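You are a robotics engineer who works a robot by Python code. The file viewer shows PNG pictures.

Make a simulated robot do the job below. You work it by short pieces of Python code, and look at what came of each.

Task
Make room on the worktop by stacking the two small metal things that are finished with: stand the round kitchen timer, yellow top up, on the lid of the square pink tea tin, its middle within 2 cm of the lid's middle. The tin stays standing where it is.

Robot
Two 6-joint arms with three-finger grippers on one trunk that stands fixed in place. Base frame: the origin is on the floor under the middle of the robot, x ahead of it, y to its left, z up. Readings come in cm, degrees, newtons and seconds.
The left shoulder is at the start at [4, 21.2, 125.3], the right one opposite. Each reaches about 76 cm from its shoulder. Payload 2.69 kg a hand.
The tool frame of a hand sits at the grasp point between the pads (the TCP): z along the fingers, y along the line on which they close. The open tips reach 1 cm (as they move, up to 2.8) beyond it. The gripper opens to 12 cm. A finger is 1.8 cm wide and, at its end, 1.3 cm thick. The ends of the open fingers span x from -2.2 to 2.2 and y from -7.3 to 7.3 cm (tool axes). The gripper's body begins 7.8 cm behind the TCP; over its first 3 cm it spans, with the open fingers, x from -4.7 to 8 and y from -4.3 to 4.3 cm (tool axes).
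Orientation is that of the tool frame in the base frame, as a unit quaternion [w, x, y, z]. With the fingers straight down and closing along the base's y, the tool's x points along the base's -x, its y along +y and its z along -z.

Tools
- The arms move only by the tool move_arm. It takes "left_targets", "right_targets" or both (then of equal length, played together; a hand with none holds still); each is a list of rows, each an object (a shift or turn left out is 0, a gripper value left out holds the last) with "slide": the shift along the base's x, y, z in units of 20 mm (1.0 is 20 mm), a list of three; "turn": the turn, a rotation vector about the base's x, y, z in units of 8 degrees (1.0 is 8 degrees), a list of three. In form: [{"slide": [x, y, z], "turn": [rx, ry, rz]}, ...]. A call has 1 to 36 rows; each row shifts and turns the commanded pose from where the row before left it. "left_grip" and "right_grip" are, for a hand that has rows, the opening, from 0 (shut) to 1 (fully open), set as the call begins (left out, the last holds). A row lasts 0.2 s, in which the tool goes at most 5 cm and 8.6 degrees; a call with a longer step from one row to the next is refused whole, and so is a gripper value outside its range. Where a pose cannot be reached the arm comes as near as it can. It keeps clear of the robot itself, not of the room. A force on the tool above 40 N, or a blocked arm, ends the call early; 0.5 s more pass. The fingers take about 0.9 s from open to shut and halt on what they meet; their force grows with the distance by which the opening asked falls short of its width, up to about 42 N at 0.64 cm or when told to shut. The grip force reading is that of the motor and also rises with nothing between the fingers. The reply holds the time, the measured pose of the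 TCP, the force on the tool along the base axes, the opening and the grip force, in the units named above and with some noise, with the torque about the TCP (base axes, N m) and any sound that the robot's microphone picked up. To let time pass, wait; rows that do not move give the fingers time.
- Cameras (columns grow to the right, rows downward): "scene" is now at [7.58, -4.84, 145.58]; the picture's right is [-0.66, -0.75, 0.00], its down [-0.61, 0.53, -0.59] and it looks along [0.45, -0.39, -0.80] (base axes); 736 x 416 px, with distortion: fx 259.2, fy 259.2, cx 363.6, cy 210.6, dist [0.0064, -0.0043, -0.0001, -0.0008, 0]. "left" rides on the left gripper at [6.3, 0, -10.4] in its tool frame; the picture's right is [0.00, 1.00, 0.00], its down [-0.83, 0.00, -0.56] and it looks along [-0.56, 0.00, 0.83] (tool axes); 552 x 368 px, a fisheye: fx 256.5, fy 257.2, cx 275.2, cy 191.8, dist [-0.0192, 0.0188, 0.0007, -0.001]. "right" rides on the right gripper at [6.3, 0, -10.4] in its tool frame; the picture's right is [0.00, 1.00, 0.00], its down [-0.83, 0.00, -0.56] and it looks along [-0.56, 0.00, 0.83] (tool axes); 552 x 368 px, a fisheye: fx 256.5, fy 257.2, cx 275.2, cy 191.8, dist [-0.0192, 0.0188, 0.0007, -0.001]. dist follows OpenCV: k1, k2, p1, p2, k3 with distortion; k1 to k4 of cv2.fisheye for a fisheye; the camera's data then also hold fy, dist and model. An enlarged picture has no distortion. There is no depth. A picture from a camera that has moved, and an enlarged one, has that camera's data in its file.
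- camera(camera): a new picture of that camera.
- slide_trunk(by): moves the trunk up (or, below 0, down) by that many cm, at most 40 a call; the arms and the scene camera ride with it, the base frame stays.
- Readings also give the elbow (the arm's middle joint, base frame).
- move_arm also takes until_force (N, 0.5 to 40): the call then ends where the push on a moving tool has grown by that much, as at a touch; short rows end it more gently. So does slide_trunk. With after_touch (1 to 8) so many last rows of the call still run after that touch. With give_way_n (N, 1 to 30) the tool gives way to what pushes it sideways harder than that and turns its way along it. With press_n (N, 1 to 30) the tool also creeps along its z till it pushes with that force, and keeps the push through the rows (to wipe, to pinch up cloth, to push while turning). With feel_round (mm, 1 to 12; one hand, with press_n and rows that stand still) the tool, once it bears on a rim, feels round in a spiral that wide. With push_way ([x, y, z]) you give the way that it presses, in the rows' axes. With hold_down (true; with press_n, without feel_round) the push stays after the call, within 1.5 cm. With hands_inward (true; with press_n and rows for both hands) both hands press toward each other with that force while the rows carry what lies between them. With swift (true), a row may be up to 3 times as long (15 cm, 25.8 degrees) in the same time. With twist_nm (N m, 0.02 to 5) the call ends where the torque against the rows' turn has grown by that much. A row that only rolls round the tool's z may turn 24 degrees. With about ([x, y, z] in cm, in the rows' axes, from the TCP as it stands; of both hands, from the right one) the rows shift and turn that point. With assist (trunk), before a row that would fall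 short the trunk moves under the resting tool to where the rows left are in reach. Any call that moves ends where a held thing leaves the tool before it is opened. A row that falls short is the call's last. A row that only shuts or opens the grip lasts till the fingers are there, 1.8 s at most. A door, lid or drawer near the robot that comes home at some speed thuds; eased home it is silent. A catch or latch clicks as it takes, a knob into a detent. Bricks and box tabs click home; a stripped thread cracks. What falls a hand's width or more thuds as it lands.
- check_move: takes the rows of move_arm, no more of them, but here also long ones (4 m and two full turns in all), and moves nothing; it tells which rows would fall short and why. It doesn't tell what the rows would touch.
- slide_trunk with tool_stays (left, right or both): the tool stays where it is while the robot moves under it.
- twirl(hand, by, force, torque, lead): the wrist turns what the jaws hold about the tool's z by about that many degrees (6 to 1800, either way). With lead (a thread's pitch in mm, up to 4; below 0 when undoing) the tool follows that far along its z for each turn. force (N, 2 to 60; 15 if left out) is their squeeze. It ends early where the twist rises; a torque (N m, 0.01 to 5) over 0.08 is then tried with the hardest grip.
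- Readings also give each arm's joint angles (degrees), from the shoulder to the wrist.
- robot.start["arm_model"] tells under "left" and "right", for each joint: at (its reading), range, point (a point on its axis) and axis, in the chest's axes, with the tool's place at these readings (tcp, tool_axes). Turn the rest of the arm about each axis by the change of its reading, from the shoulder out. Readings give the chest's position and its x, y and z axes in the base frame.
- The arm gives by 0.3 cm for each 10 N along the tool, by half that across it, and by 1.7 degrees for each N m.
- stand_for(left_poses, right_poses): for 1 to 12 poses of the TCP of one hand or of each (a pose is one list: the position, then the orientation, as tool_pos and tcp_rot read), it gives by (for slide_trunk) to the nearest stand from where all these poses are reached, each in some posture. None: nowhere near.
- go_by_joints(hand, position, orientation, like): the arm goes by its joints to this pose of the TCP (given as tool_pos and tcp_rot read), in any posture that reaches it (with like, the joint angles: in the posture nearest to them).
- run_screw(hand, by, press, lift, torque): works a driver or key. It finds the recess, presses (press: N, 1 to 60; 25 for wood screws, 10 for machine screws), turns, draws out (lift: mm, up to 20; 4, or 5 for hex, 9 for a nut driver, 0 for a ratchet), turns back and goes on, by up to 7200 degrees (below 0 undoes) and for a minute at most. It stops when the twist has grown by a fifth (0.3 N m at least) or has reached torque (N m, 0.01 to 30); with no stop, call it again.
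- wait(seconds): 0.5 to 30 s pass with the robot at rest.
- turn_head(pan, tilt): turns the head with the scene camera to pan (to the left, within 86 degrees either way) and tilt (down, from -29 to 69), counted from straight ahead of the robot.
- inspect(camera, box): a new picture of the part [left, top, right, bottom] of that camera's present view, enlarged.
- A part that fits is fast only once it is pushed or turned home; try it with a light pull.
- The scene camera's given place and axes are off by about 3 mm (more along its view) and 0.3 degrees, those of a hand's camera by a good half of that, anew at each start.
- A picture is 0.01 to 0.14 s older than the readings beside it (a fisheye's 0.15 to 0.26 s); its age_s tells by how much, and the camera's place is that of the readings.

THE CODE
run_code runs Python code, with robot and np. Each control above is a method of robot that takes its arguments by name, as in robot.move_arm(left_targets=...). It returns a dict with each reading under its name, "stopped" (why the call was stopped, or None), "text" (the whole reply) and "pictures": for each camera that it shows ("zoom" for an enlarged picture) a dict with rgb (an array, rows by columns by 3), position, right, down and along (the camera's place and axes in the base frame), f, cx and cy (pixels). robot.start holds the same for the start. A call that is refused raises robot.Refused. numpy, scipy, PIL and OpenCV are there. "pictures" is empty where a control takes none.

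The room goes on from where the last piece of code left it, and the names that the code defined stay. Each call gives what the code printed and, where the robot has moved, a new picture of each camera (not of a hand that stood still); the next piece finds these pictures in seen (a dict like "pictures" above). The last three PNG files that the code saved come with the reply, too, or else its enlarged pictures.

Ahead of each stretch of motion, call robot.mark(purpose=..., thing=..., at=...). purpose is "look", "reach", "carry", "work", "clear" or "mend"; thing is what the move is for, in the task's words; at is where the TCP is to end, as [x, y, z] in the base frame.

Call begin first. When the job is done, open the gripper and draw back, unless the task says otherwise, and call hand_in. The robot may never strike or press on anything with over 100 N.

Request:
begin()

```text
The code runs in /workdir/runs/start0.
t: 0.0
left_tool_pos: [55.32, 21.19, 103.59]
left_tcp_rot: [0.0, 0.001, 1.0, -0.001]
left_force: [0.6, 0.0, -0.6]
left_ft_torque: [-0.02, -0.01, -0.01]
left_width: 11.99
left_grip_force: 0.1
left_joint angles: [70.3, 0.0, 0.0, 44.8, 0.0, -115.2, 0.0]
left_elbow: [32.26, 21.21, 118.23]
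right_tool_pos: [24.87, -34.05, 126.47]
right_tcp_rot: [0.0, 0.0, 1.0, 0.001]
right_force: [0.6, -1.0, 0.1]
right_ft_torque: [0.03, 0.0, 0.0]
right_width: 11.97
right_grip_force: 0.0
right_joint angles: [13.5, 144.3, 0.0, 114.6, -34.8, 83.3, -165.8]
right_elbow: [1.18, -38.35, 149.03]
trunk travel left (down, up): [-38.0, 11.8]
chest position: [-0.09, 0.01, 125.29]
chest axes: [[1.0, 0.0, -0.0002], [0.0, 1.0, 0.0001], [0.0002, -0.0001, 1.0]]
head pan, tilt: [-41.1, 53.6]
at 0 s; pictures: scene, right, left
```

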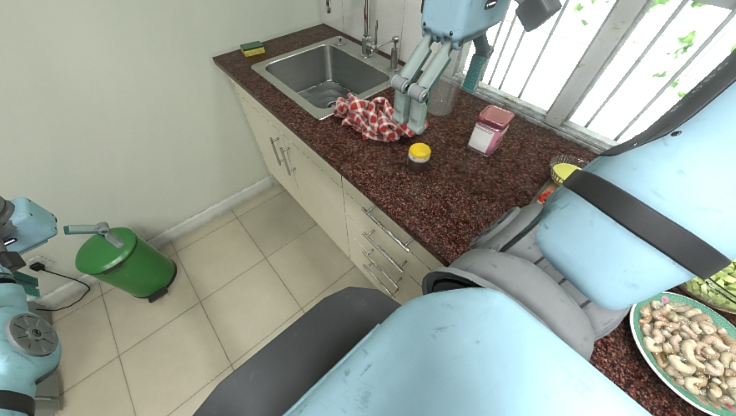

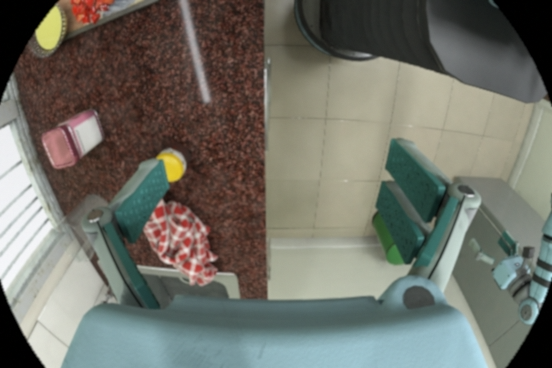

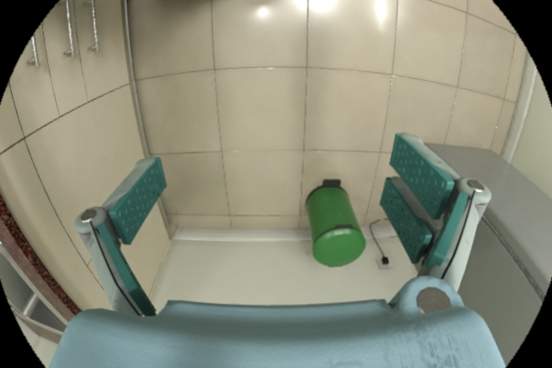

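```python
print(robot.start.keys())
for k,p in robot.start['pictures'].items():
    print(k,{a:b for a,b in p.items() if a!='rgb'})
print(robot.start['arm_model'])
z1=robot.inspect(camera='scene',box=[390,125,450,185])['pictures']['zoom']
z2=robot.inspect(camera='scene',box=[455,95,525,165])['pictures']['zoom']
z3=robot.inspect(camera='right',box=[30,90,200,210])['pictures']['zoom']
for p in (z1,z2,z3): print(p['rgb'].shape,{a:b for a,b in p.items() if a!='rgb'})
```

```text
dict_keys(['stopped', 'text', 't', 'left_tool_pos', 'left_tcp_rot', 'left_force', 'left_ft_torque', 'left_width', 'left_grip_force', 'left_joint angles', 'left_elbow', 'right_tool_pos', 'right_tcp_rot', 'right_force', 'right_ft_torque', 'right_width', 'right_grip_force', 'right_joint angles', 'right_elbow', 'trunk travel left (down, up)', 'chest position', 'chest axes', 'head pan, tilt', 'pictures', 'arm_model'])
scene {'position': array([  7.58,  -4.84, 145.58]), 'right': array([-6.569e-01, -7.540e-01,  1.000e-04]), 'down': array([-0.6067,  0.5286, -0.5937]), 'along': array([ 0.4476, -0.39  , -0.8047]), 'f': 259.2, 'cx': 363.6, 'cy': 210.6, 'fy': 259.2, 'dist': array([ 0.0064, -0.0043, -0.0001, -0.0008,  0.    ]), 'model': 'radial', 'age_s': 0.022}
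right {'position': array([ 18.67, -34.01, 136.95]), 'right': array([-0.0032,  1.    , -0.0011]), 'down': array([0.8317, 0.0033, 0.5552]), 'along': array([ 0.5552,  0.001 , -0.8317]), 'f': 256.5, 'cx': 275.2, 'cy': 191.8, 'fy': 257.2, 'dist': array([-0.0192,  0.0188,  0.0007, -0.001 ]), 'model': 'fisheye', 'age_s': 0.205}
left {'position': array([ 49.09,  21.2 , 113.86]), 'right': array([ 5.e-03,  1.e+00, -9.e-04]), 'down': array([ 0.8319, -0.0036,  0.5549]), 'along': array([ 0.5549, -0.0035, -0.8319]), 'f': 256.5, 'cx': 275.2, 'cy': 191.8, 'fy': 257.2, 'dist': array([-0.0192,  0.0188,  0.0007, -0.001 ]), 'model': 'fisheye', 'age_s': 0.187}
{'left': {'at': [70.31, 0.0, 0.0, 44.78, -0.01, -115.17, -0.01], 'range': [[-66.0, 170.0], [-23.0, 147.0], [0.0, 0.0], [2.0, 144.0], [-164.0, 164.0], [-115.0, 115.0], [-172.0, 172.0]], 'point': [[3.98, 14.75, 0.01], [3.98, 21.22, 0.01], [12.26, 21.22, -2.95], [32.51, 21.21, -7.25], [40.61, 21.21, -6.52], [55.32, 21.21, 0.37], [55.31, 21.21, -5.13]], 'axis': [[0.0, -1.0, 0.0001], [0.3368, 0.0001, 0.9416], [0.0, 0.0, 0.0], [0.0, -1.0, 0.0001], [-0.9056, 0.0, -0.4242], [0.0, -1.0, 0.0], [0.0012, 0.0, 1.0]], 'slides': [False, False, False, False, False, False, False], 'tcp': [55.29, 21.22, -21.67], 'tool_axes': [[-1.0, 0.0001, 0.0012], [0.0001, 1.0, 0.0], [-0.0012, 0.0, -1.0]]}, 'right': {'at': [13.49, 144.33, 0.0, 114.64, -34.82, 83.27, -165.83], 'range': [[-66.0, 170.0], [-23.0, 147.0], [0.0, 0.0], [2.0, 144.0], [-164.0, 164.0], [-115.0, 115.0], [-172.0, 172.0]], 'point': [[3.98, -14.73, 0.01], [3.98, -21.2, 0.01], [2.31, -26.32, 6.96], [1.11, -38.29, 23.82], [9.12, -37.9, 25.18], [24.76, -33.95, 23.28], [24.76, -33.95, 17.78]], 'axis': [[0.0, -1.0, 0.0001], [-0.9724, 0.0, -0.2335], [0.0, 0.0, 0.0], [-0.1361, 0.8124, 0.567], [0.9629, 0.2431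, -0.1171], [-0.2448, 0.9696, -0.0001], [0.0001, 0.0, -1.0]], 'slides': [False, False, False, False, False, False, False], 'tcp': [24.76, -33.95, 1.24], 'tool_axes': [[-1.0, 0.0, -0.0001], [0.0, 1.0, 0.0], [0.0001, 0.0, -1.0]]}}
(416, 736, 3) {'position': array([  7.58,  -4.84, 145.58]), 'right': array([-6.569e-01, -7.540e-01,  1.000e-04]), 'down': array([-0.6067,  0.5286, -0.5937]), 'along': array([ 0.4476, -0.39  , -0.8047]), 'f': 1798.6, 'cx': -23.5, 'cy': 593.5, 'age_s': 0.022}
(416, 736, 3) {'position': array([  7.58,  -4.84, 145.58]), 'right': array([-6.569e-01, -7.540e-01,  1.000e-04]), 'down': array([-0.6067,  0.5286, -0.5937]), 'along': array([ 0.4476, -0.39  , -0.8047]), 'f': 1541.4, 'cx': -383.5, 'cy': 686.6, 'age_s': 0.022}
(552, 552, 3) {'position': array([ 18.67, -34.01, 136.95]), 'right': array([-0.0032,  1.    , -0.0011]), 'down': array([0.8317, 0.0033, 0.5552]), 'along': array([ 0.5552,  0.001 , -0.8317]), 'f': 441.7, 'cx': 685.7, 'cy': 394.4, 'age_s': 0.205}
at 0 s; pictures: 002_zoom.png, 003_zoom.png, 004_zoom.png
```

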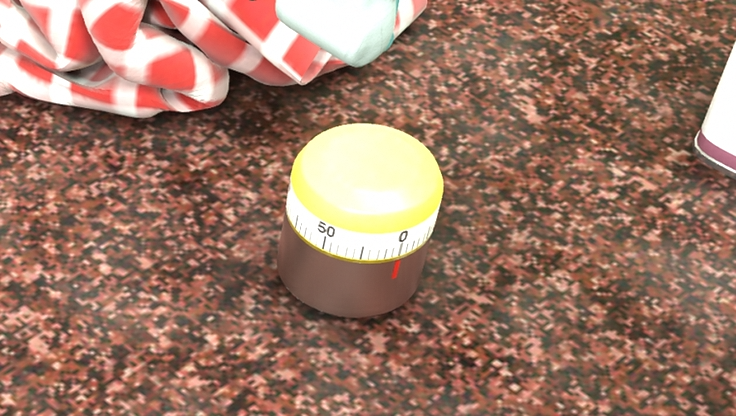

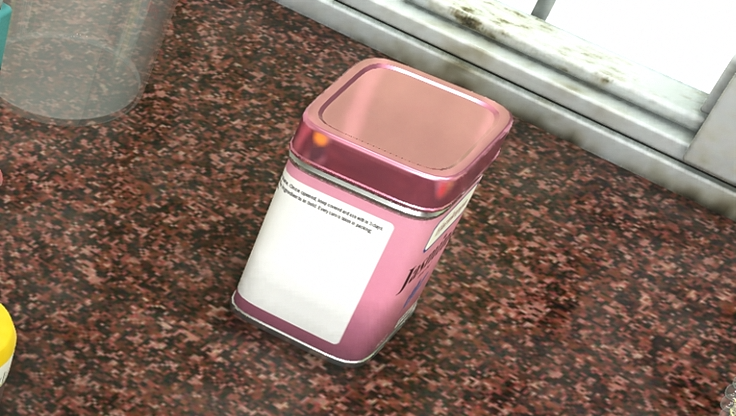

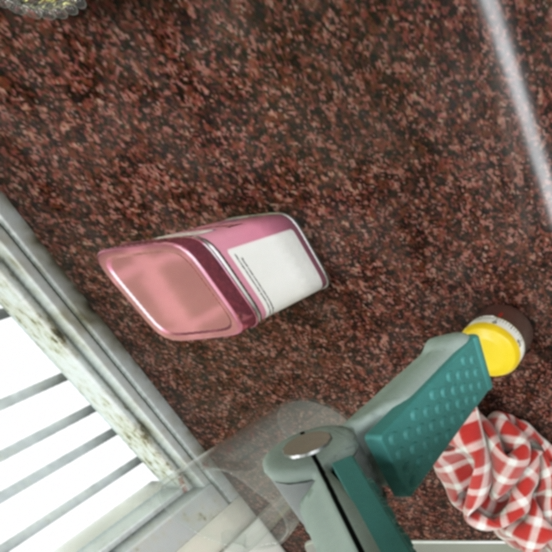

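```python
z4=robot.inspect(camera='right',box=[145,138,200,193])['pictures']['zoom']
z5=robot.inspect(camera='right',box=[35,103,110,178])['pictures']['zoom']
z6=robot.inspect(camera='scene',box=[330,50,590,200])['pictures']['zoom']
for p in (z4,z5,z6): print(p['rgb'].shape,{a:b for a,b in p.items() if a!='rgb'})
```

```text
(552, 552, 3) {'position': array([ 18.67, -34.01, 136.95]), 'right': array([-0.0032,  1.    , -0.0011]), 'down': array([0.8317, 0.0033, 0.5552]), 'along': array([ 0.5552,  0.001 , -0.8317]), 'f': 2059.2, 'cx': 1172.6, 'cy': 511.7, 'age_s': 0.205}
(552, 552, 3) {'position': array([ 18.67, -34.01, 136.95]), 'right': array([-0.0032,  1.    , -0.0011]), 'down': array([0.8317, 0.0033, 0.5552]), 'along': array([ 0.5552,  0.001 , -0.8317]), 'f': 788.0, 'cx': 1148.1, 'cy': 512.4, 'age_s': 0.205}
(416, 736, 3) {'position': array([  7.58,  -4.84, 145.58]), 'right': array([-6.569e-01, -7.540e-01,  1.000e-04]), 'down': array([-0.6067,  0.5286, -0.5937]), 'along': array([ 0.4476, -0.39  , -0.8047]), 'f': 719.3, 'cx': 100.2, 'cy': 445.3, 'age_s': 0.022}
at 0 s; pictures: 005_zoom.png, 006_zoom.png, 007_zoom.png
```

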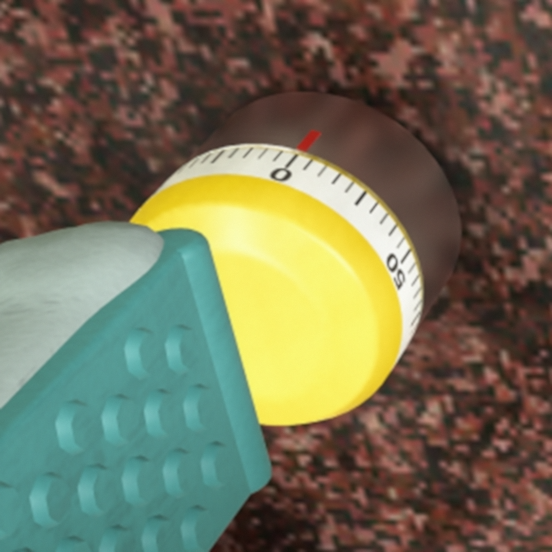

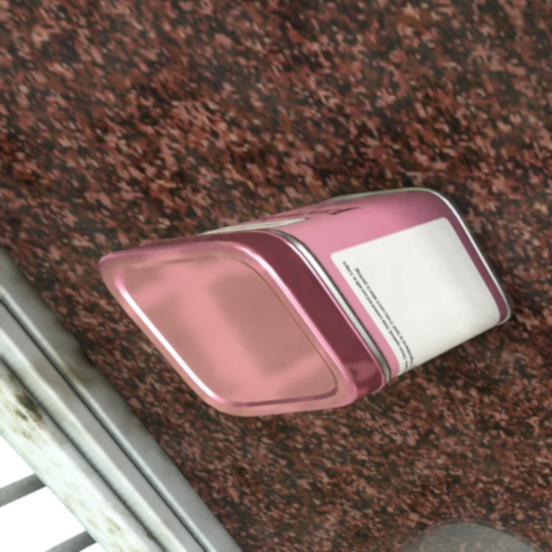

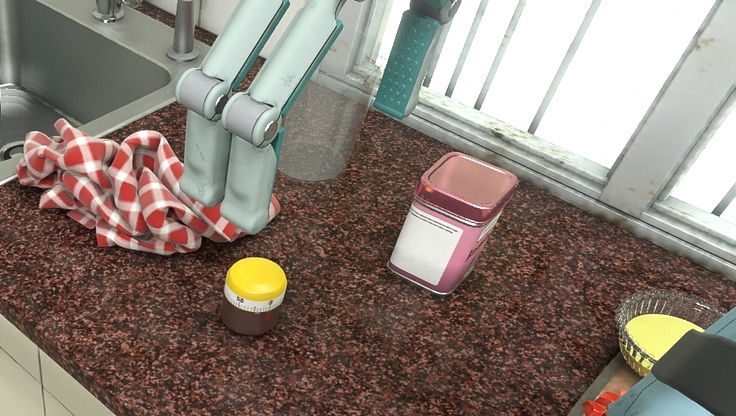

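```python
def ray(p,u,v):
    d=p['along']+p['right']*(u-p['cx'])/p['f']+p['down']*(v-p['cy'])/p['f']
    return np.array(p['position']),d/np.linalg.norm(d)
def tri(*obs):
    A=np.zeros((3,3));b=np.zeros(3);rs=[ray(*o) for o in obs]
    for o,d in rs:
        M=np.eye(3)-np.outer(d,d);A+=M;b+=M@o
    x=np.linalg.solve(A,b)
    return x.round(2),[round(float(np.linalg.norm(np.cross(x-o,d))),2) for o,d in rs]
def onz(p,u,v,z):
    o,d=ray(p,u,v);return o+d*(z-o[2])/d[2]
def proj(p,X):
    X=np.atleast_2d(X)-p['position'];z=X@p['along']
    return np.c_[p['cx']+p['f']*(X@p['right'])/z,p['cy']+p['f']*(X@p['down'])/z]
print('0',tri((z1,403,237),(z4,281,174)))
print('50',tri((z1,326,230),(z4,396,270)))
print('redbottom',tri((z1,395,277),(z4,314,132)))
print('redtop',tri((z1,397,262),(z4,303,149)))
print('top c',tri((z1,367,170),(z4,268,305)))
print('label tr',tri((z2,392,223),(z5,332,255)))
print('label br',tri((z2,337,344),(z5,447,218)))
print('lid c',tri((z2,409,118),(z5,226,327)))
```

```text
0 (array([ 37.08, -53.  ,  96.46]), [0.03, 0.03])
50 (array([ 39.39, -51.04,  96.42]), [0.03, 0.03])
redbottom (array([ 37.02, -53.03,  94.33]), [0.05, 0.05])
redtop (array([ 37.09, -53.01,  95.12]), [0.05, 0.05])
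top c (array([ 39.43, -53.18,  98.18]), [0.07, 0.07])
label tr (array([ 28.78, -70.51, 101.29]), [0.0, 0.0])
label br (array([ 28.9 , -71.14,  93.68]), [0.09, 0.09])
lid c (array([ 31.3 , -74.32, 103.78]), [0.11, 0.11])
at 0 s; pictures: none, as the robot has not moved
```

```python
from PIL import Image, ImageDraw
from scipy.optimize import least_squares
# circle of the seam (dial bottom), and the base bottom
seam=[(z1,287,218),(z1,300,238),(z1,324,254),(z1,361,263),(z1,399,258),(z1,420,247),(z1,431,236),(z4,222,147),(z4,258,143),(z4,303,151),(z4,365,187),(z4,410,247),(z4,423,295)]
def res(q): return [np.linalg.norm(onz(p,u,v,q[2])[:2]-q[:2])-q[3] for p,u,v in seam]
s=least_squares(res,[39.5,-53.5,95.2,2.8]);print(s.x,np.round(s.fun,2))
bot=[(z1,279,268),(z1,295,296),(z1,322,312),(z1,352,317),(z1,385,311),(z1,410,295),(z4,258,99),(z4,310,91),(z4,370,107),(z4,420,147),(z4,455,205)]
def res2(q): return [np.linalg.norm(onz(p,u,v,q[0])[:2]-s.x[:2])-q[1] for p,u,v in bot]
s2=least_squares(res2,[92,2.8]);print(s2.x,np.round(s2.fun,2))
lid2=[(303,118),(312,102),(360,63),(378,58),(400,63),(500,104),(512,119),(508,130),(465,173),(445,181),(420,174),(320,134)]
lid5=[(99,262),(112,250),(200,239),(240,246),(270,270),(345,370),(355,392),(340,407),(240,416),(210,406),(185,378),(110,283)]
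for zz in (103.5,103.8,104.1):
    print(zz)
    for p,L in((z2,lid2),(z5,lid5)):
        P=np.array([onz(p,u,v,zz) for u,v in L]);print(P.min(0).round(2),P.max(0).round(2),((P.min(0)+P.max(0))/2).round(2))
print('tin bottom',tri((z2,352,365),(z5,438,194)))
for name,uv in dict(cloth1=(270,215),cloth2=(240,240),cloth3=(195,250),cloth4=(160,255),cup=(313,160),cupedge=(313,181)).items(): print(name,onz(z6,*uv,92.3).round(1))
```

```text
[ 40.07338043 -54.14726194  95.10482099   3.07918756] [-0.02 -0.    0.02  0.02 -0.02 -0.01  0.05 -0.04 -0.    0.02 -0.01 -0.03
  0.04]
[91.95100323  2.96425994] [-0.07 -0.02  0.03  0.   -0.05  0.02  0.01  0.03  0.04 -0.02  0.04]
103.5
[ 27.56 -78.95 103.5 ] [ 35.62 -70.51 103.5 ] [ 31.59 -74.73 103.5 ]
[ 27.51 -78.44 103.5 ] [ 35.69 -70.62 103.5 ] [ 31.6  -74.53 103.5 ]
103.8
[ 27.42 -78.43 103.8 ] [ 35.42 -70.05 103.8 ] [ 31.42 -74.24 103.8 ]
[ 27.44 -78.04 103.8 ] [ 35.54 -70.29 103.8 ] [ 31.49 -74.16 103.8 ]
104.1
[ 27.28 -77.9  104.1 ] [ 35.22 -69.58 104.1 ] [ 31.25 -73.74 104.1 ]
[ 27.36 -77.64 104.1 ] [ 35.39 -69.96 104.1 ] [ 31.37 -73.8  104.1 ]
tin bottom (array([ 28.06, -72.28,  92.19]), [0.03, 0.03])
cloth1 [ 49.8 -68.8  92.3]
cloth2 [ 48.9 -62.5  92.3]
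cloth3 [ 51.1 -57.2  92.3]
cloth4 [ 53.1 -53.6  92.3]
cup [ 53.8 -81.9  92.3]
cupedge [ 50.8 -78.2  92.3]
at 0 s; pictures: none, as the robot has not moved
```

```python
from scipy.spatial.transform import Rotation as R
def q2R(q): return R.from_quat([q[1],q[2],q[3],q[0]])
def R2q(r):
    x,y,z,w=r.as_quat();return [w,x,y,z]
R0=q2R([0,0,1,0])
def ori(yaw,tilt): return R.from_euler('z',yaw,degrees=True)*R.from_euler('y',-tilt,degrees=True)*R0
def row(p0,r0,p1,r1): return {'slide':((np.array(p1)-p0)/2).tolist(),'turn':((r1*r0.inv()).as_rotvec(degrees=True)/8).tolist()}
am=robot.start['arm_model']['right'];chest=np.array(robot.start['chest position'])
def fk(q,ch=chest):
    Rr=R.identity();t=np.zeros(3);pts=[]
    for i in range(7):
        a=np.array(am['axis'][i]);p=np.array(am['point'][i]);pts.append(Rr.apply(p)+t+ch)
        ri=R.from_rotvec(a*np.radians(q[i]-am['at'][i]))
        t=Rr.apply(p-ri.apply(p))+t;Rr=Rr*ri
    return Rr.apply(am['tcp'])+t+ch,Rr*R.from_matrix(np.array(am['tool_axes']).T),pts
def ik(p,r,q0,ch=chest):
    idx=[0,1,3,4,5,6]
    def f(x):
        q=np.zeros(7);q[idx]=x;pp,rr,_=fk(q,ch);return np.r_[pp-p,(rr*r.inv()).as_rotvec()*20]
    lo=np.array(am['range'])[idx,0];hi=np.array(am['range'])[idx,1]
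    s=least_squares(f,np.clip(np.array(q0)[idx],lo+.01,hi-.01),bounds=(lo,hi));q=np.zeros(7);q[idx]=s.x
    return q,np.linalg.norm(s.fun)
p0=np.array(robot.start['right_tool_pos']);r0=q2R(robot.start['right_tcp_rot'])
G=np.array([40.07,-54.15,95.8]);T=np.array([31.45,-74.2,107.6])
for tilt in (20,25,30,35,40):
    rg=ori(-45,tilt);rt=ori(-60,tilt)
    W=[(p0,r0),(G-rg.apply([0,0,10]),rg),(G,rg),(G+[0,0,15],rg),(T+[0,0,3.5],rt),(T,rt),(T-rt.apply([0,0,10]),rt)]
    rows=[row(*W[i],*W[i+1]) for i in range(len(W)-1)]
    print(tilt,robot.check_move(right_targets=rows)['text'])
    q=am['at']
    for i in range(len(W)-1):
        for s_ in np.linspace(0,1,6)[1:]:
            q,e=ik(W[i][0]+(W[i+1][0]-W[i][0])*s_,R.from_rotvec((W[i+1][1]*W[i][1].inv()).as_rotvec()*s_)*W[i][1],q)
        print('  ',q.round(0),round(e,2),fk(q)[2][3].round(0))
```

```text
20 every row is in reach
   [ -19.  111.    0.  102.  -93.   58. -113.] 0.0 [ 10. -49. 134.]
   [ -50.  123.    0.   88.  -83.   29. -114.] 0.0 [ 18. -46. 133.]
   [ -21.  121.    0.   89.  -75.   56. -128.] 0.0 [ 12. -46. 139.]
   [ -42.  114.    0.   33.  -47.   64. -169.] 0.0 [ 14. -48. 132.]
   [ -45.  112.    0.   36.  -46.   59. -168.] 0.0 [ 14. -48. 131.]
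   [  -9.  110.    0.   52.  -77.   77. -155.] 0.0 [  8. -49. 135.]
25 every row is in reach
   [   9.   79.    0.  110. -120.   91. -118.] 0.0 [  8. -50. 120.]
   [  13.   59.    0.   93. -139.   87. -134.] 0.0 [ 10. -46. 111.]
   [  37.   63.    0.   96. -134.  112. -139.] 0.0 [ 14. -47. 116.]
   [  51.   73.    0.   49. -144.   93. -167.] 0.0 [ 12. -49. 122.]
   [  38.   75.    0.   51. -134.   86. -162.] 0.0 [ 11. -49. 121.]
   [  33.   87.    0.   67. -120.   98. -151.] 0.0 [  7. -50. 126.]
30 right hand would fall short: row 1, 2, 4, 5, 6 (row 1: the arm can't take that pose from this posture; short by 12.8 cm and 22.0 degrees; the last pose is in reach with the trunk moved by -10.0 cm; with assist the robot looks for a place from which the rows are in reach)
   [  -4.   90.    0.  116. -121.   78. -105.] 0.42 [  7. -51. 125.]
   [   7.   61.    0.   98. -141.   82. -129.] 0.0 [  8. -47. 112.]
   [  31.   67.    0.  101. -132.  106. -134.] 0.0 [ 12. -48. 117.]
   [  -1.   97.    0.   60. -100.   67. -147.] 0.0 [  7. -50. 129.]
   [   4.   90.    0.   60. -108.   68. -147.] 0.07 [  7. -51. 125.]
   [  27.   90.    0.   70. -117.   94. -147.] 1.66 [  6. -51. 127.]
35 right hand would fall short: row 1, 2, 3, 4, 5, 6 (row 1: the arm can't take that pose from this posture; short by 14.8 cm and 28.0 degrees; the last pose is in reach with the trunk moved by -10.0 cm; with assist the robot looks for a place from which the rows are in reach)
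   [  -8.   90.    0.  121. -129.   79.  -97.] 0.95 [  7. -51. 125.]
   [   2.   62.    0.  102. -146.   78. -123.] 0.0 [  7. -47. 112.]
   [  23.   73.    0.  107. -131.   98. -127.] 0.0 [ 10. -49. 118.]
   [  11.   90.    0.   63. -114.   72. -146.] 0.92 [  7. -51. 126.]
   [   2.   90.    0.   62. -111.   65. -143.] 1.16 [  7. -51. 125.]
   [  25.   90.    0.   73. -119.   94. -143.] 3.3 [  6. -51. 126.]
40 right hand would fall short: row 1, 2, 3, 4, 5, 6 (row 1: the arm can't take that pose from this posture; short by 16.2 cm and 33.0 degrees; the last pose is in reach with the trunk moved by -15.0 cm; with assist the robot looks for a place from which the rows are in reach)
   [ -12.   90.    0.  126. -138.   80.  -90.] 1.22 [  7. -51. 125.]
   [  -2.   63.    0.  105. -151.   74. -118.] 0.0 [  6. -47. 112.]
   [  13.   81.    0.  111. -130.   88. -117.] 0.0 [  8. -50. 122.]
   [   9.   90.    0.   65. -117.   70. -142.] 2.01 [  7. -51. 126.]
   [   0.   90.    0.   65. -115.   62. -138.] 2.18 [  7. -51. 125.]
   [  23.   90.    0.   77. -122.   93. -138.] 4.86 [  6. -51. 126.]
at 0 s; pictures: scene
```

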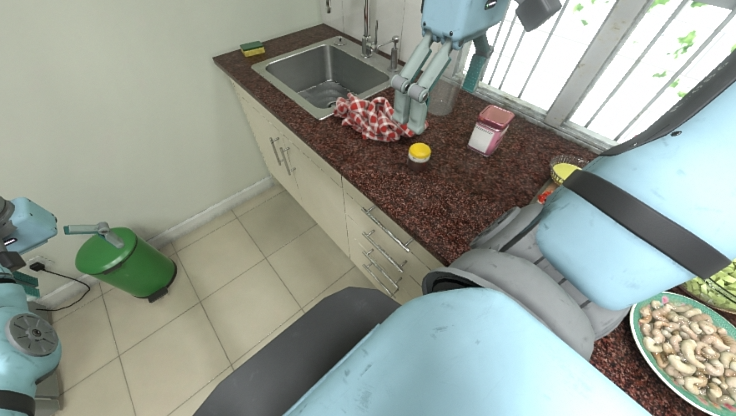

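```python
def smin(q):
    J=[];p,r,_=fk(q)
    for i in [0,1,3,4,5,6]:
        qq=np.array(q,float);qq[i]+=.1;pp,rr,_=fk(qq);J.append(np.r_[pp-p,(rr*r.inv()).as_rotvec()*20]/np.radians(.1))
    return np.linalg.svd(np.array(J))[1][-1]
for tilt,yg,yt in [(12,-45,-62),(15,-45,-65),(15,-20,-70),(15,-70,-70),(18,-45,-70),(18,-70,-70),(18,-80,-80)]:
    rg=ori(yg,tilt);rt=ori(yt,tilt)
    W=[(p0,r0),(G+[0,0,9],rg),(G,rg),(G+[0,-3,15],rg),(T+[0,0,3],rt),(T,rt),(T-rt.apply([0,0,10]),rt)]
    rows=[row(*W[i],*W[i+1]) for i in range(len(W)-1)]
    print(tilt,yg,yt,robot.check_move(right_targets=rows)['text'])
    q=am['at']
    for i in range(len(W)-1):
        sm=99
        for s_ in np.linspace(0,1,6)[1:]:
            q,e=ik(W[i][0]+(W[i+1][0]-W[i][0])*s_,R.from_rotvec((W[i+1][1]*W[i][1].inv()).as_rotvec()*s_)*W[i][1],q);sm=min(sm,smin(q))
        print('  ',q.round(0),round(e,2),fk(q)[2][3].round(0),round(sm,1))
```

```text
12 -45 -62 right hand would fall short: row 4, 5, 6 (row 4: joint 6 at its end (1 is at the shoulder); short by 4.4 cm and 4.0 degrees; the last pose is in reach with the trunk moved by 5.0 cm; with assist the robot looks for a place from which the rows are in reach)
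   [ -37.  125.    0.   80.  -59.   50. -139.] 0.0 [ 16. -45. 137.] 4.2
   [ -55.  127.    0.   78.  -53.   34. -141.] 0.0 [ 20. -45. 133.] 3.4
   [ -32.  126.    0.   70.  -53.   61. -150.] 0.0 [ 15. -45. 138.] 3.7
   [ -53.  117.    0.   23.  -35.   71. -172.] 1.62 [ 16. -47. 131.] 0.9
   [ -57.  116.    0.   25.  -32.   67. -172.] 1.49 [ 16. -48. 130.] 1.0
   [ -42.  119.    0.   22.  -43.   82. -172.] 1.02 [ 16. -47. 134.] 0.9
15 -45 -65 right hand would fall short: row 4, 5 (row 4: joint 6 at its end (1 is at the shoulder); short by 1.4 cm and 1.0 degrees; another posture of the arm reaches the last pose; with assist the robot looks for a place from which the rows are in reach)
   [ -34.  123.    0.   85.  -67.   48. -133.] 0.0 [ 15. -46. 137.] 4.2
   [ -53.  125.    0.   82.  -63.   31. -132.] 0.0 [ 19. -45. 133.] 3.2
   [ -28.  124.    0.   75.  -60.   58. -145.] 0.0 [ 14. -46. 138.] 3.6
   [ -59.  118.    0.   18.  -30.   72. -172.] 0.7 [ 17. -47. 130.] 0.5
   [ -63.  117.    0.   20.  -26.   68. -172.] 0.54 [ 17. -47. 129.] 0.5
   [ -39.  119.    0.   25.  -46.   80. -167.] 0.0 [ 15. -47. 135.] 0.5
15 -20 -70 right hand would fall short: row 3, 4, 5 (row 3: joint 6 at its end (1 is at the shoulder); short by 1.0 cm and 0.0 degrees; another posture of the arm reaches the last pose; with assist the robot looks for a place from which the rows are in reach)
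   [ -31.  118.    0.   83.  -63.   48. -165.] 0.0 [ 13. -47. 136.] 3.8
   [ -51.  121.    0.   80.  -54.   30. -169.] 0.0 [ 17. -46. 133.] 2.9
   [ -24.  119.    0.   75.  -59.   58. -172.] 0.49 [ 12. -47. 137.] 3.3
   [ -65.  119.    0.   12.  -25.   75. -169.] 0.67 [ 18. -47. 129.] 0.0
   [ -66.  117.    0.   17.  -24.   69. -168.] 0.52 [ 17. -47. 128.] 0.0
   [ -60.  122.    0.    2.  -28.   89. -171.] 0.06 [ 19. -46. 131.] 0.0
15 -70 -70 right hand would fall short: row 4, 5 (row 4: joint 1 at its end (1 is at the shoulder); short by 1.8 cm and 0.0 degrees; another posture of the arm reaches the last pose; with assist the robot looks for a place from which the rows are in reach)
   [ -39.  129.    0.   82.  -64.   50. -107.] 0.0 [ 18. -44. 138.] 4.6
   [ -57.  131.    0.   79.  -61.   35. -105.] 0.0 [ 22. -43. 134.] 3.6
   [ -34.  129.    0.   72.  -58.   60. -119.] 0.0 [ 16. -44. 139.] 3.9
   [ -65.  119.    0.   12.  -25.   75. -169.] 0.67 [ 18. -47. 129.] 0.0
   [ -66.  117.    0.   17.  -24.   69. -168.] 0.52 [ 17. -47. 128.] 0.0
   [ -60.  122.    0.    2.  -28.   89. -171.] 0.06 [ 19. -46. 131.] 0.0
18 -45 -70 every row is in reach
   [ -31.  121.    0.   89.  -75.   48. -126.] 0.0 [ 14. -46. 137.] 4.3
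   [ -51.  124.    0.   85.  -75.   30. -121.] 0.0 [ 18. -45. 133.] 3.1
   [ -25.  122.    0.   79.  -67.   57. -139.] 0.0 [ 13. -46. 138.] 3.5
   [ -57.  118.    0.   20.  -33.   70. -165.] 0.0 [ 17. -47. 130.] 0.7
   [ -58.  116.    0.   26.  -34.   64. -163.] 0.0 [ 16. -47. 130.] 0.8
   [ -23.  116.    0.   43.  -64.   76. -150.] 0.0 [ 12. -48. 136.] 1.6
18 -70 -70 every row is in reach
   [ -38.  129.    0.   85.  -70.   49. -101.] 0.0 [ 17. -44. 138.] 4.6
   [-56. 131.   0.  82. -70.  34. -96.] 0.0 [ 21. -43. 134.] 3.5
   [ -32.  128.    0.   76.  -64.   59. -113.] 0.0 [ 16. -44. 139.] 3.9
   [ -57.  118.    0.   20.  -33.   70. -165.] 0.0 [ 17. -47. 130.] 0.7
   [ -58.  116.    0.   26.  -34.   64. -163.] 0.0 [ 16. -47. 130.] 0.8
   [ -23.  116.    0.   43.  -64.   76. -150.] 0.0 [ 12. -48. 136.] 1.6
18 -80 -80 every row is in reach
   [-41. 132.   0.  83. -67.  51. -93.] 0.0 [ 19. -43. 138.] 4.7
   [-58. 134.   0.  80. -65.  36. -89.] 0.0 [ 23. -42. 134.] 3.7
   [ -35.  131.    0.   73.  -61.   60. -105.] 0.0 [ 17. -43. 139.] 4.1
   [ -66.  120.    0.   12.  -28.   74. -157.] 0.11 [ 18. -47. 129.] 0.0
   [ -65.  119.    0.   19.  -29.   67. -154.] 0.0 [ 18. -47. 129.] 0.1
   [ -30.  119.    0.   39.  -60.   76. -141.] 0.0 [ 14. -47. 136.] 1.4
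at 0 s; pictures: scene
```

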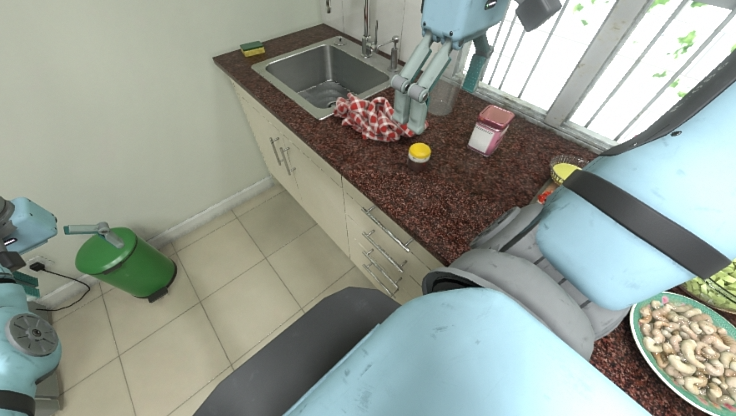

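```python
from scipy.interpolate import CubicSpline
from math import comb
def bez(P,n=400):
    P=np.array(P,float);k=len(P)-1;t=np.linspace(0,1,n)[:,None]
    return sum(comb(k,i)*t**i*(1-t)**(k-i)*P[i] for i in range(k+1))
def path(P,ra,rb,n,rot_end=1.0):
    C=bez(P);L=np.r_[0,np.cumsum(np.linalg.norm(np.diff(C,axis=0),axis=1))]
    u=np.linspace(0,1,n+1);s=(1-np.cos(np.pi*u))/2
    pts=np.c_[[np.interp(s*L[-1],L,C[:,j]) for j in range(3)]].T
    sr=(1-np.cos(np.pi*np.clip(u/rot_end,0,1)))/2;rv=(rb*ra.inv()).as_rotvec()
    return [(pts[i],R.from_rotvec(rv*sr[i])*ra) for i in range(n+1)]
def rows_of(W): return [row(*W[i],*W[i+1]) for i in range(len(W)-1)]
def sim(W,q,ch=chest,every=3):
    for i,(p,r) in enumerate(W[1:]):
        q,e=ik(p,r,q,ch)
        if i%every==every-1 or i==len(W)-2: print('  ',p.round(1),q.round(0),round(e,2),round(smin(q),1))
    return q
TILT=20
G=np.array([40.07,-54.15,95.7]);T=np.array([31.45,-74.2,107.5])
rg=ori(-62,TILT);rt=ori(-66,TILT)
pre=G-rg.apply([0,0,8])
W1=path([p0,p0+[6,-8,-2],pre-rg.apply([0,0,9]),pre],r0,rg,15)
W2=path([pre,G],rg,rg,7)
W3=path([G,G+[0,0,19],T+[4,10,5],T+[0,0,2.5]],rg,rt,18)
W4=path([T+[0,0,2.5],T],rt,rt,3)
q=am['at']
for W in (W1,W2,W3,W4): q=sim(W,q);print()
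print(max(np.linalg.norm(r['slide'])*2 for r in rows_of(W1)),max(np.linalg.norm(r['turn'])*8 for r in rows_of(W1)))
print(robot.check_move(right_targets=rows_of(W1)+rows_of([W2[0],W2[-1]])+rows_of(W3)+rows_of([W4[0],W4[-1]]))['text'])
```

```text
[ 26.7 -36.5 125.5] [  11.  140.    0.  112.  -41.   83. -160.] 0.0 8.3
   [ 31.1 -42.  121. ] [   4.  130.    0.  108.  -57.   79. -144.] 0.0 6.6
   [ 35.5 -47.3 113.4] [  -9.  122.    0.  104.  -74.   68. -123.] 0.0 5.3
   [ 38.1 -50.7 106.2] [ -26.  123.    0.  100.  -83.   54. -103.] 0.0 5.0
   [ 38.8 -51.7 103.2] [-34. 124.   0.  98. -86.  48. -94.] 0.0 4.8

   [ 39.3 -52.7 100.3] [-41. 126.   0.  94. -85.  42. -94.] 0.0 4.3
   [ 40.  -54.   96.1] [-53. 128.   0.  87. -81.  33. -95.] 0.0 3.5
   [ 40.1 -54.2  95.7] [-54. 129.   0.  86. -80.  32. -96.] 0.0 3.4

   [ 40.  -54.2  97.9] [-49. 127.   0.  87. -80.  36. -97.] 0.0 3.8
   [ 39.7 -55.  103.9] [ -36.  124.    0.   88.  -79.   48. -104.] 0.0 4.5
   [ 37.7 -59.3 110.4] [ -23.  119.    0.   81.  -77.   61. -117.] 0.0 4.4
   [ 34.5 -66.7 111.5] [ -21.  113.    0.   65.  -75.   66. -134.] 0.0 3.3
   [ 32.3 -72.2 110.5] [ -33.  113.    0.   46.  -61.   63. -152.] 0.0 2.3
   [ 31.4 -74.2 110. ] [ -44.  114.    0.   34.  -48.   63. -162.] 0.0 1.6

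   [ 31.4 -74.2 107.5] [ -47.  113.    0.   36.  -47.   59. -161.] 0.0 1.7

3.5017134692396827 6.779539796772723
every row is in reach
at 0 s; pictures: scene
```

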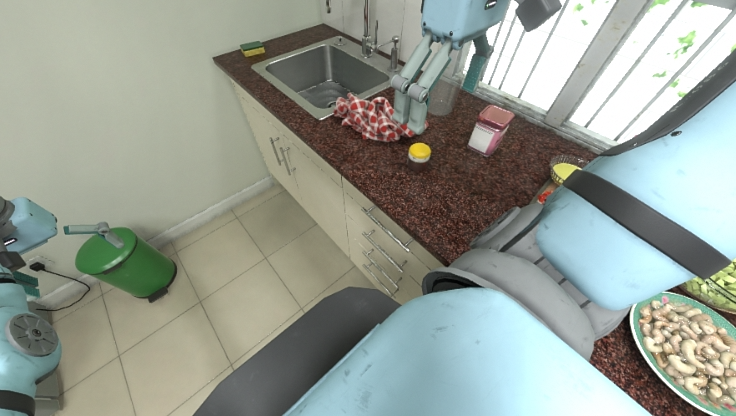

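```python
TILT=21
rg=ori(-62,TILT);rt=ori(-66,TILT)
pre=G-rg.apply([0,0,8])
W1=path([p0,p0+[6,-8,-2],pre-rg.apply([0,0,9]),pre],r0,rg,15)
W3=path([G,G+[0,0,19],T+[4,10,5],T+[0,0,2.5]],rg,rt,18)
c=robot.check_move(right_targets=rows_of(W1)+[row(pre,rg,G,rg)]+rows_of(W3)+[row(T+[0,0,2.5],rt,T,rt)])['text'];print(c)
if c.startswith('every'):
    robot.mark(purpose='reach',thing='round kitchen timer',at=G.tolist())
    r=robot.move_arm(right_targets=rows_of(W1),right_grip=0.8);print(r['text']);print(pre,R2q(rg))
```

```text
every row is in reach
t: 3.5
left_tool_pos: [55.33, 21.16, 103.59]
left_tcp_rot: [0.0, 0.001, 1.0, -0.001]
left_force: [-0.5, -0.1, 0.2]
left_ft_torque: [0.0, -0.05, -0.01]
left_width: 11.99
left_grip_force: 0.1
left_joint angles: [70.4, 0.0, 0.0, 44.6, 0.0, -115.1, 0.0]
left_elbow: [32.26, 21.21, 118.23]
right_tool_pos: [38.8, -51.59, 103.09]
right_tcp_rot: [0.156, 0.505, 0.844, -0.095]
right_force: [-0.3, -0.7, 0.3]
right_ft_torque: [0.02, 0.03, -0.01]
right_width: 9.59
right_grip_force: 0.1
right_joint angles: [-33.4, 124.0, 0.0, 99.5, -89.3, 48.4, -90.3]
right_elbow: [15.18, -45.56, 137.76]
right joints allow a turn about the tool's z of: [260.0, -80.0]
trunk travel left (down, up): [-38.0, 11.8]
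chest position: [-0.1, -0.01, 125.29]
chest axes: [[1.0, 0.0, -0.0001], [0.0, 1.0, 0.0003], [0.0001, -0.0003, 1.0]]
head pan, tilt: [-41.1, 53.6]
[ 38.72405151 -51.61863905 103.16864341] [np.float64(0.15620633347813503), np.float64(0.5064137147376024), np.float64(0.8428139550186999), np.float64(-0.09385823422969773)]
at 4 s; pictures: scene, right
```

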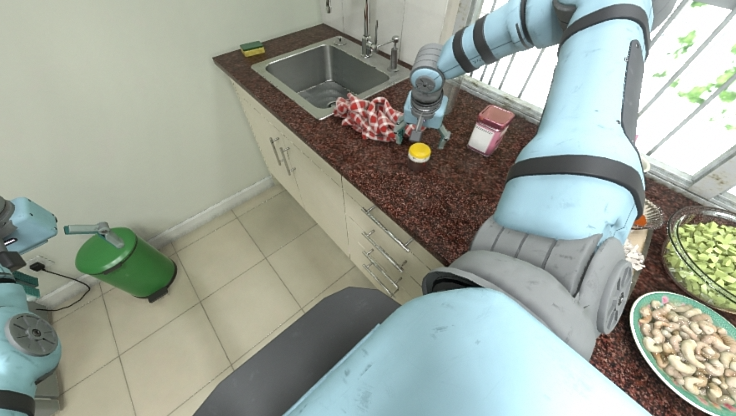

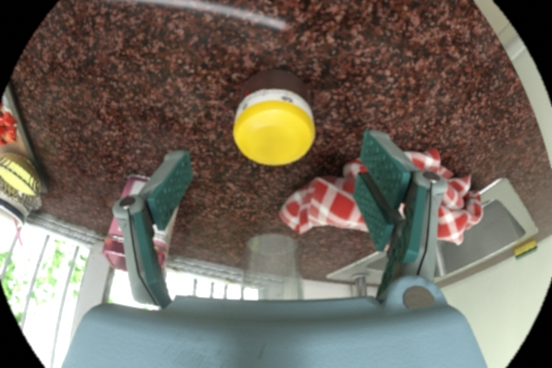

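```python
za=robot.inspect(camera='right',box=[215,55,335,175])['pictures']['zoom']
zb=robot.inspect(camera='scene',box=[385,105,465,175])['pictures']['zoom']
def circ(c,r,z):
    a=np.linspace(0,2*np.pi,60);return np.c_[c[0]+r*np.cos(a),c[1]+r*np.sin(a),np.full(60,z)]
def overlay(p,curves,name):
    im=Image.fromarray(p['rgb']);d=ImageDraw.Draw(im)
    for C in curves:
        for u,v in proj(p,C): d.ellipse([u-1,v-1,u+1,v+1],fill=(0,255,255))
    im.save(name)
cs=[circ(G,3.0,92),circ(G,3.07,95.1)]
overlay(za,cs,'a.png');overlay(zb,cs,'b.png')
```

```text
at 4 s; pictures: a.png, b.png
```

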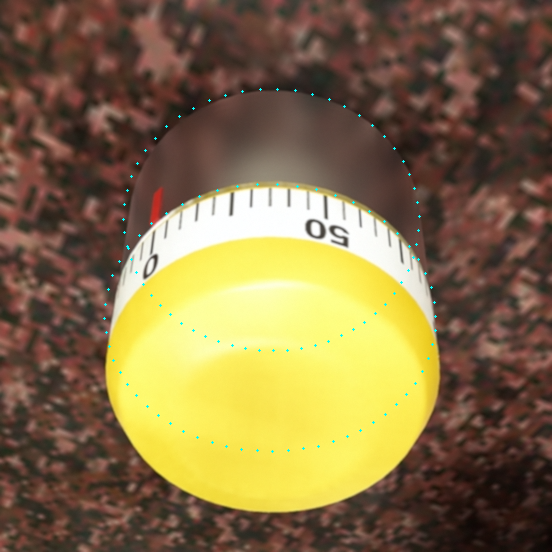

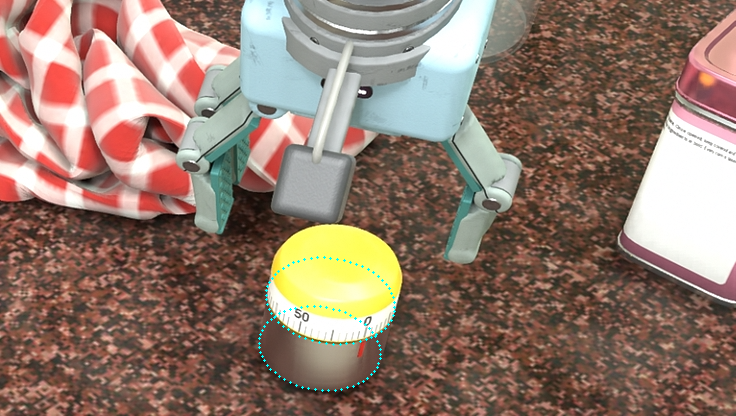

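```python
G=np.array([40.03,-54.17,95.8])
r=robot.move_arm(right_targets=rows_of(path([pre,G],rg,rg,7)))
print(r['stopped'],r['right_tool_pos'],r['right_force'])
if r['stopped'] is None and np.linalg.norm(r['right_force'])<4:
    r=robot.move_arm(right_targets=[{}],right_grip=0.45);print(r['text'])
za=robot.inspect(camera='right',box=[175,90,375,290])['pictures']['zoom']
zb=robot.inspect(camera='scene',box=[385,115,465,185])['pictures']['zoom']
```

```text
None [39.98, -53.97, 95.82] [-0.8, 0.3, 0.2]
t: 6.0
left_tool_pos: [55.35, 21.18, 103.57]
left_tcp_rot: [0.0, 0.001, 1.0, -0.001]
left_force: [-0.1, -0.2, -0.2]
left_mean force: [0.03, -0.45, -0.05]
left_ft_torque: [-0.02, -0.06, 0.02]
left_width: 11.99
left_grip_force: 0.0
left_joint angles: [70.4, 0.0, 0.0, 44.6, 0.0, -115.1, 0.0]
left_elbow: [32.26, 21.21, 118.23]
right_tool_pos: [40.02, -54.0, 95.84]
right_tcp_rot: [0.156, 0.505, 0.844, -0.095]
right_force: [0.0, 0.1, -0.1]
right_mean force: [-0.01, 0.13, -0.33]
right_ft_torque: [0.02, 0.03, 0.05]
right_width: 5.39
right_grip_force: 0.1
right_joint angles: [-52.9, 128.4, 0.0, 87.9, -84.9, 32.5, -91.6]
right_elbow: [20.57, -44.22, 134.04]
right joints allow a turn about the tool's z of: [260.0, -80.0]
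trunk travel left (down, up): [-38.0, 11.8]
chest position: [-0.08, -0.0, 125.29]
chest axes: [[1.0, 0.0, -0.0002], [0.0, 1.0, 0.0002], [0.0002, -0.0002, 1.0]]
head pan, tilt: [-41.1, 53.6]
at 6 s; pictures: scene, right, 031_zoom.png, 032_zoom.png
```

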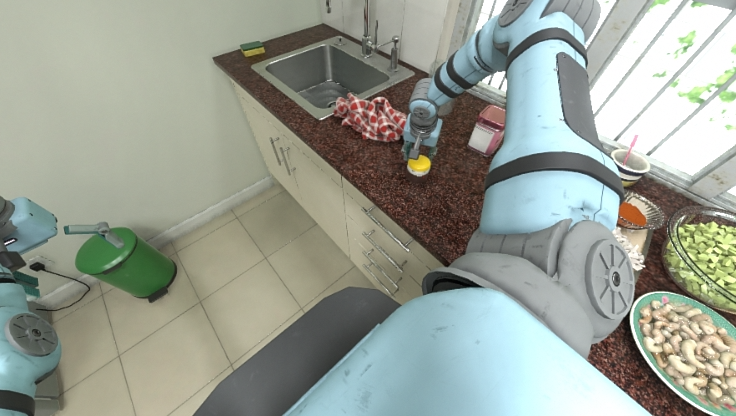

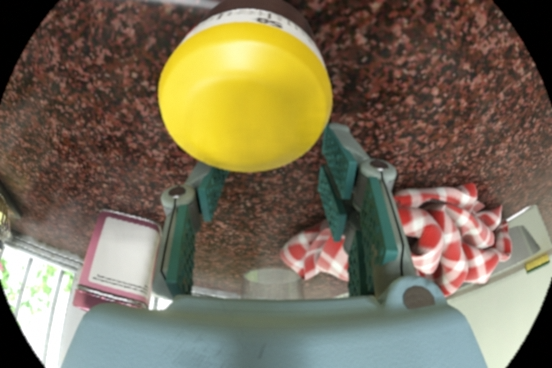

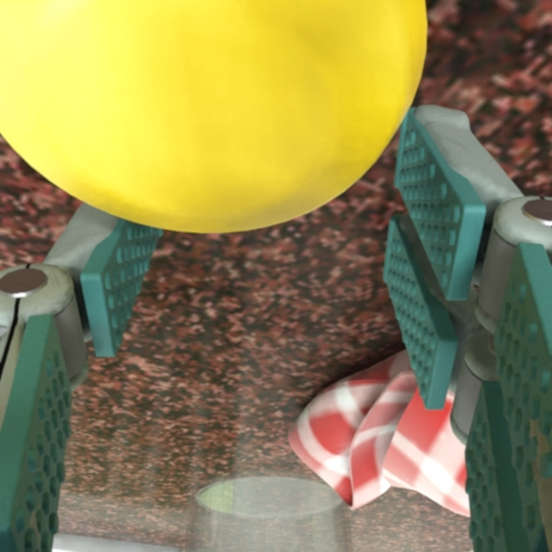

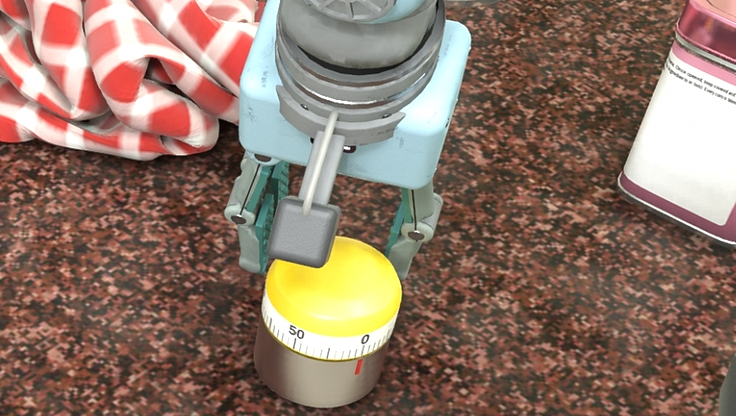

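```python
pc=np.array(r['right_tool_pos']);rc=q2R(r['right_tcp_rot'])
def on_tool_y(p,u,v,y):
    o,d=ray(p,u,v);o=rc.inv().apply(o-pc);d=rc.inv().apply(d);X=o+d*(y-o[1])/d[1];return X
fw=R.from_euler('z',-62,degrees=True).apply([1,0,0])
for nm,y,L in (('near',2.7,[(411,108),(396,185),(447,298),(467,205)]),('far',2.7,[(393,215),(384,275),(428,407),(442,340)]),('single',-2.7,[(163,228),(115,355),(103,272)])):
    for uv in L:
        X=on_tool_y(za,*uv,y);Wd=rc.apply(X)+pc
        print(nm,X.round(2),'fwd of old centre',round((Wd-[40.07,-54.15,0])@fw,2),'z',round(Wd[2],2))
zc=robot.inspect(camera='right',box=[140,0,360,200])['pictures']['zoom']
zd=robot.inspect(camera='scene',box=[395,142,445,188])['pictures']['zoom']
ze=robot.inspect(camera='right',box=[60,195,190,325])['pictures']['zoom']
```

```text
near [2.26 2.7  1.62] fwd of old centre -1.69 z 93.51
near [0.37 2.7  2.17] fwd of old centre 0.27 z 93.68
near [ 0.7   2.7  -2.55] fwd of old centre -1.73 z 97.96
near [ 2.33  2.7  -2.65] fwd of old centre -3.29 z 97.47
far [-0.33  2.7   2.11] fwd of old centre 0.9 z 93.99
far [-2.07  2.7   2.32] fwd of old centre 2.6 z 94.41
far [-1.53  2.7  -2.63] fwd of old centre 0.32 z 98.84
far [-0.01  2.7  -2.69] fwd of old centre -1.12 z 98.35
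single [-1.32 -2.7   3.26] fwd of old centre 2.25 z 93.28
single [-0.91 -2.7  -2.03] fwd of old centre -0.03 z 98.07
single [ 0.71 -2.7  -1.88] fwd of old centre -1.49 z 97.35
at 6 s; pictures: 034_zoom.png, 035_zoom.png, 036_zoom.png
```

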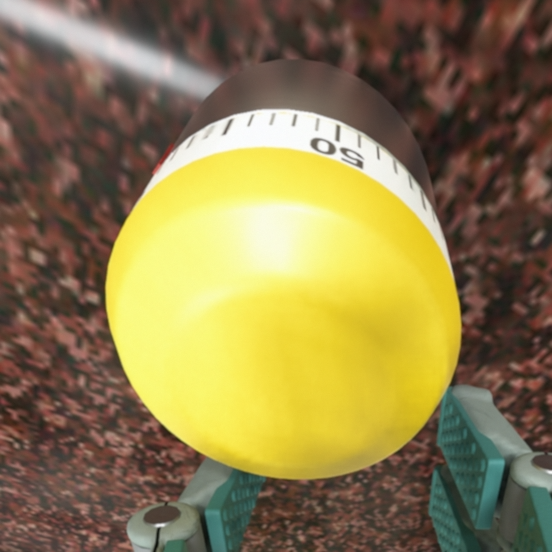

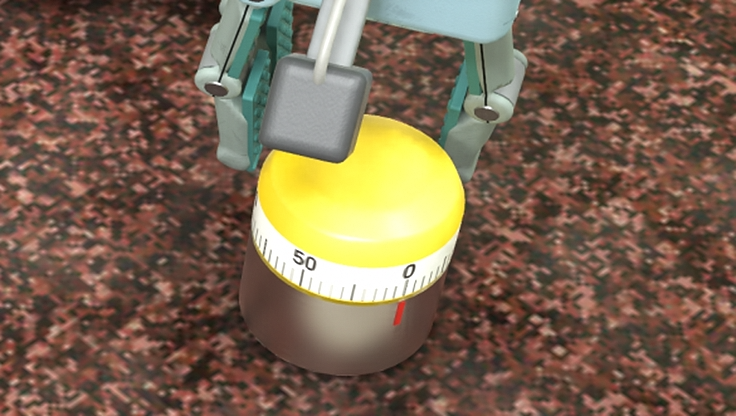

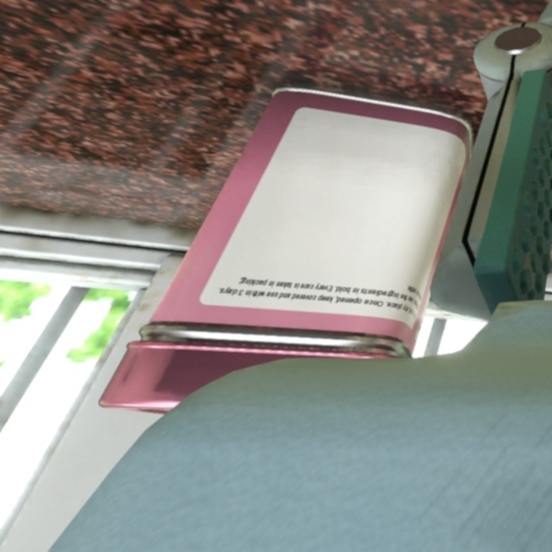

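```python
seam=[(zd,253,231),(zd,272,268),(zd,302,289),(zd,352,304),(zd,402,299),(zd,432,282),(zd,449,262),(zc,222,117),(zc,277,109),(zc,338,120),(zc,385,147),(zc,420,188)]
s=least_squares(res,[38,-51,95.2,3.0]);print(s.x,np.round(s.fun,2))
bot=[(zd,241,315),(zd,262,348),(zd,300,369),(zd,340,376),(zd,385,367),(zd,418,346),(zc,250,66),(zc,292,58),(zc,345,69),(zc,385,98)]
s2=least_squares(res2,[92,2.8]);print(s2.x,np.round(s2.fun,2))
c2=s.x[:2];print('shift',c2-[40.07,-54.15],'in tool',rc.inv().apply(np.r_[c2,95.8]-pc))
cs=[circ(c2,3.0,92),circ(c2,3.07,95.1),circ(c2,2.9,97.3),circ(c2,2.4,98.2)]
overlay(zc,cs,'a.png');overlay(zd,cs,'b.png')
c1=[40.07,-54.15]
overlay(z1,[circ(c1,3.0,92),circ(c1,3.07,95.1),circ(c1,2.9,97.3),circ(c1,2.4,98.2)],'c.png')
```

```text
[ 36.97822523 -50.55054591  94.86827036   3.0389208 ] [-0.01 -0.01 -0.02  0.02  0.01 -0.03  0.02 -0.03 -0.01  0.02  0.03  0.  ]
[91.58647361  2.9610637 ] [ 0.06  0.08  0.03 -0.02 -0.11 -0.03 -0.03 -0.02  0.02  0.03]
shift [-3.09177477  3.59945409] in tool [ 4.19401831 -1.0519293  -1.56728504]
at 6 s; pictures: a.png, b.png, c.png
```

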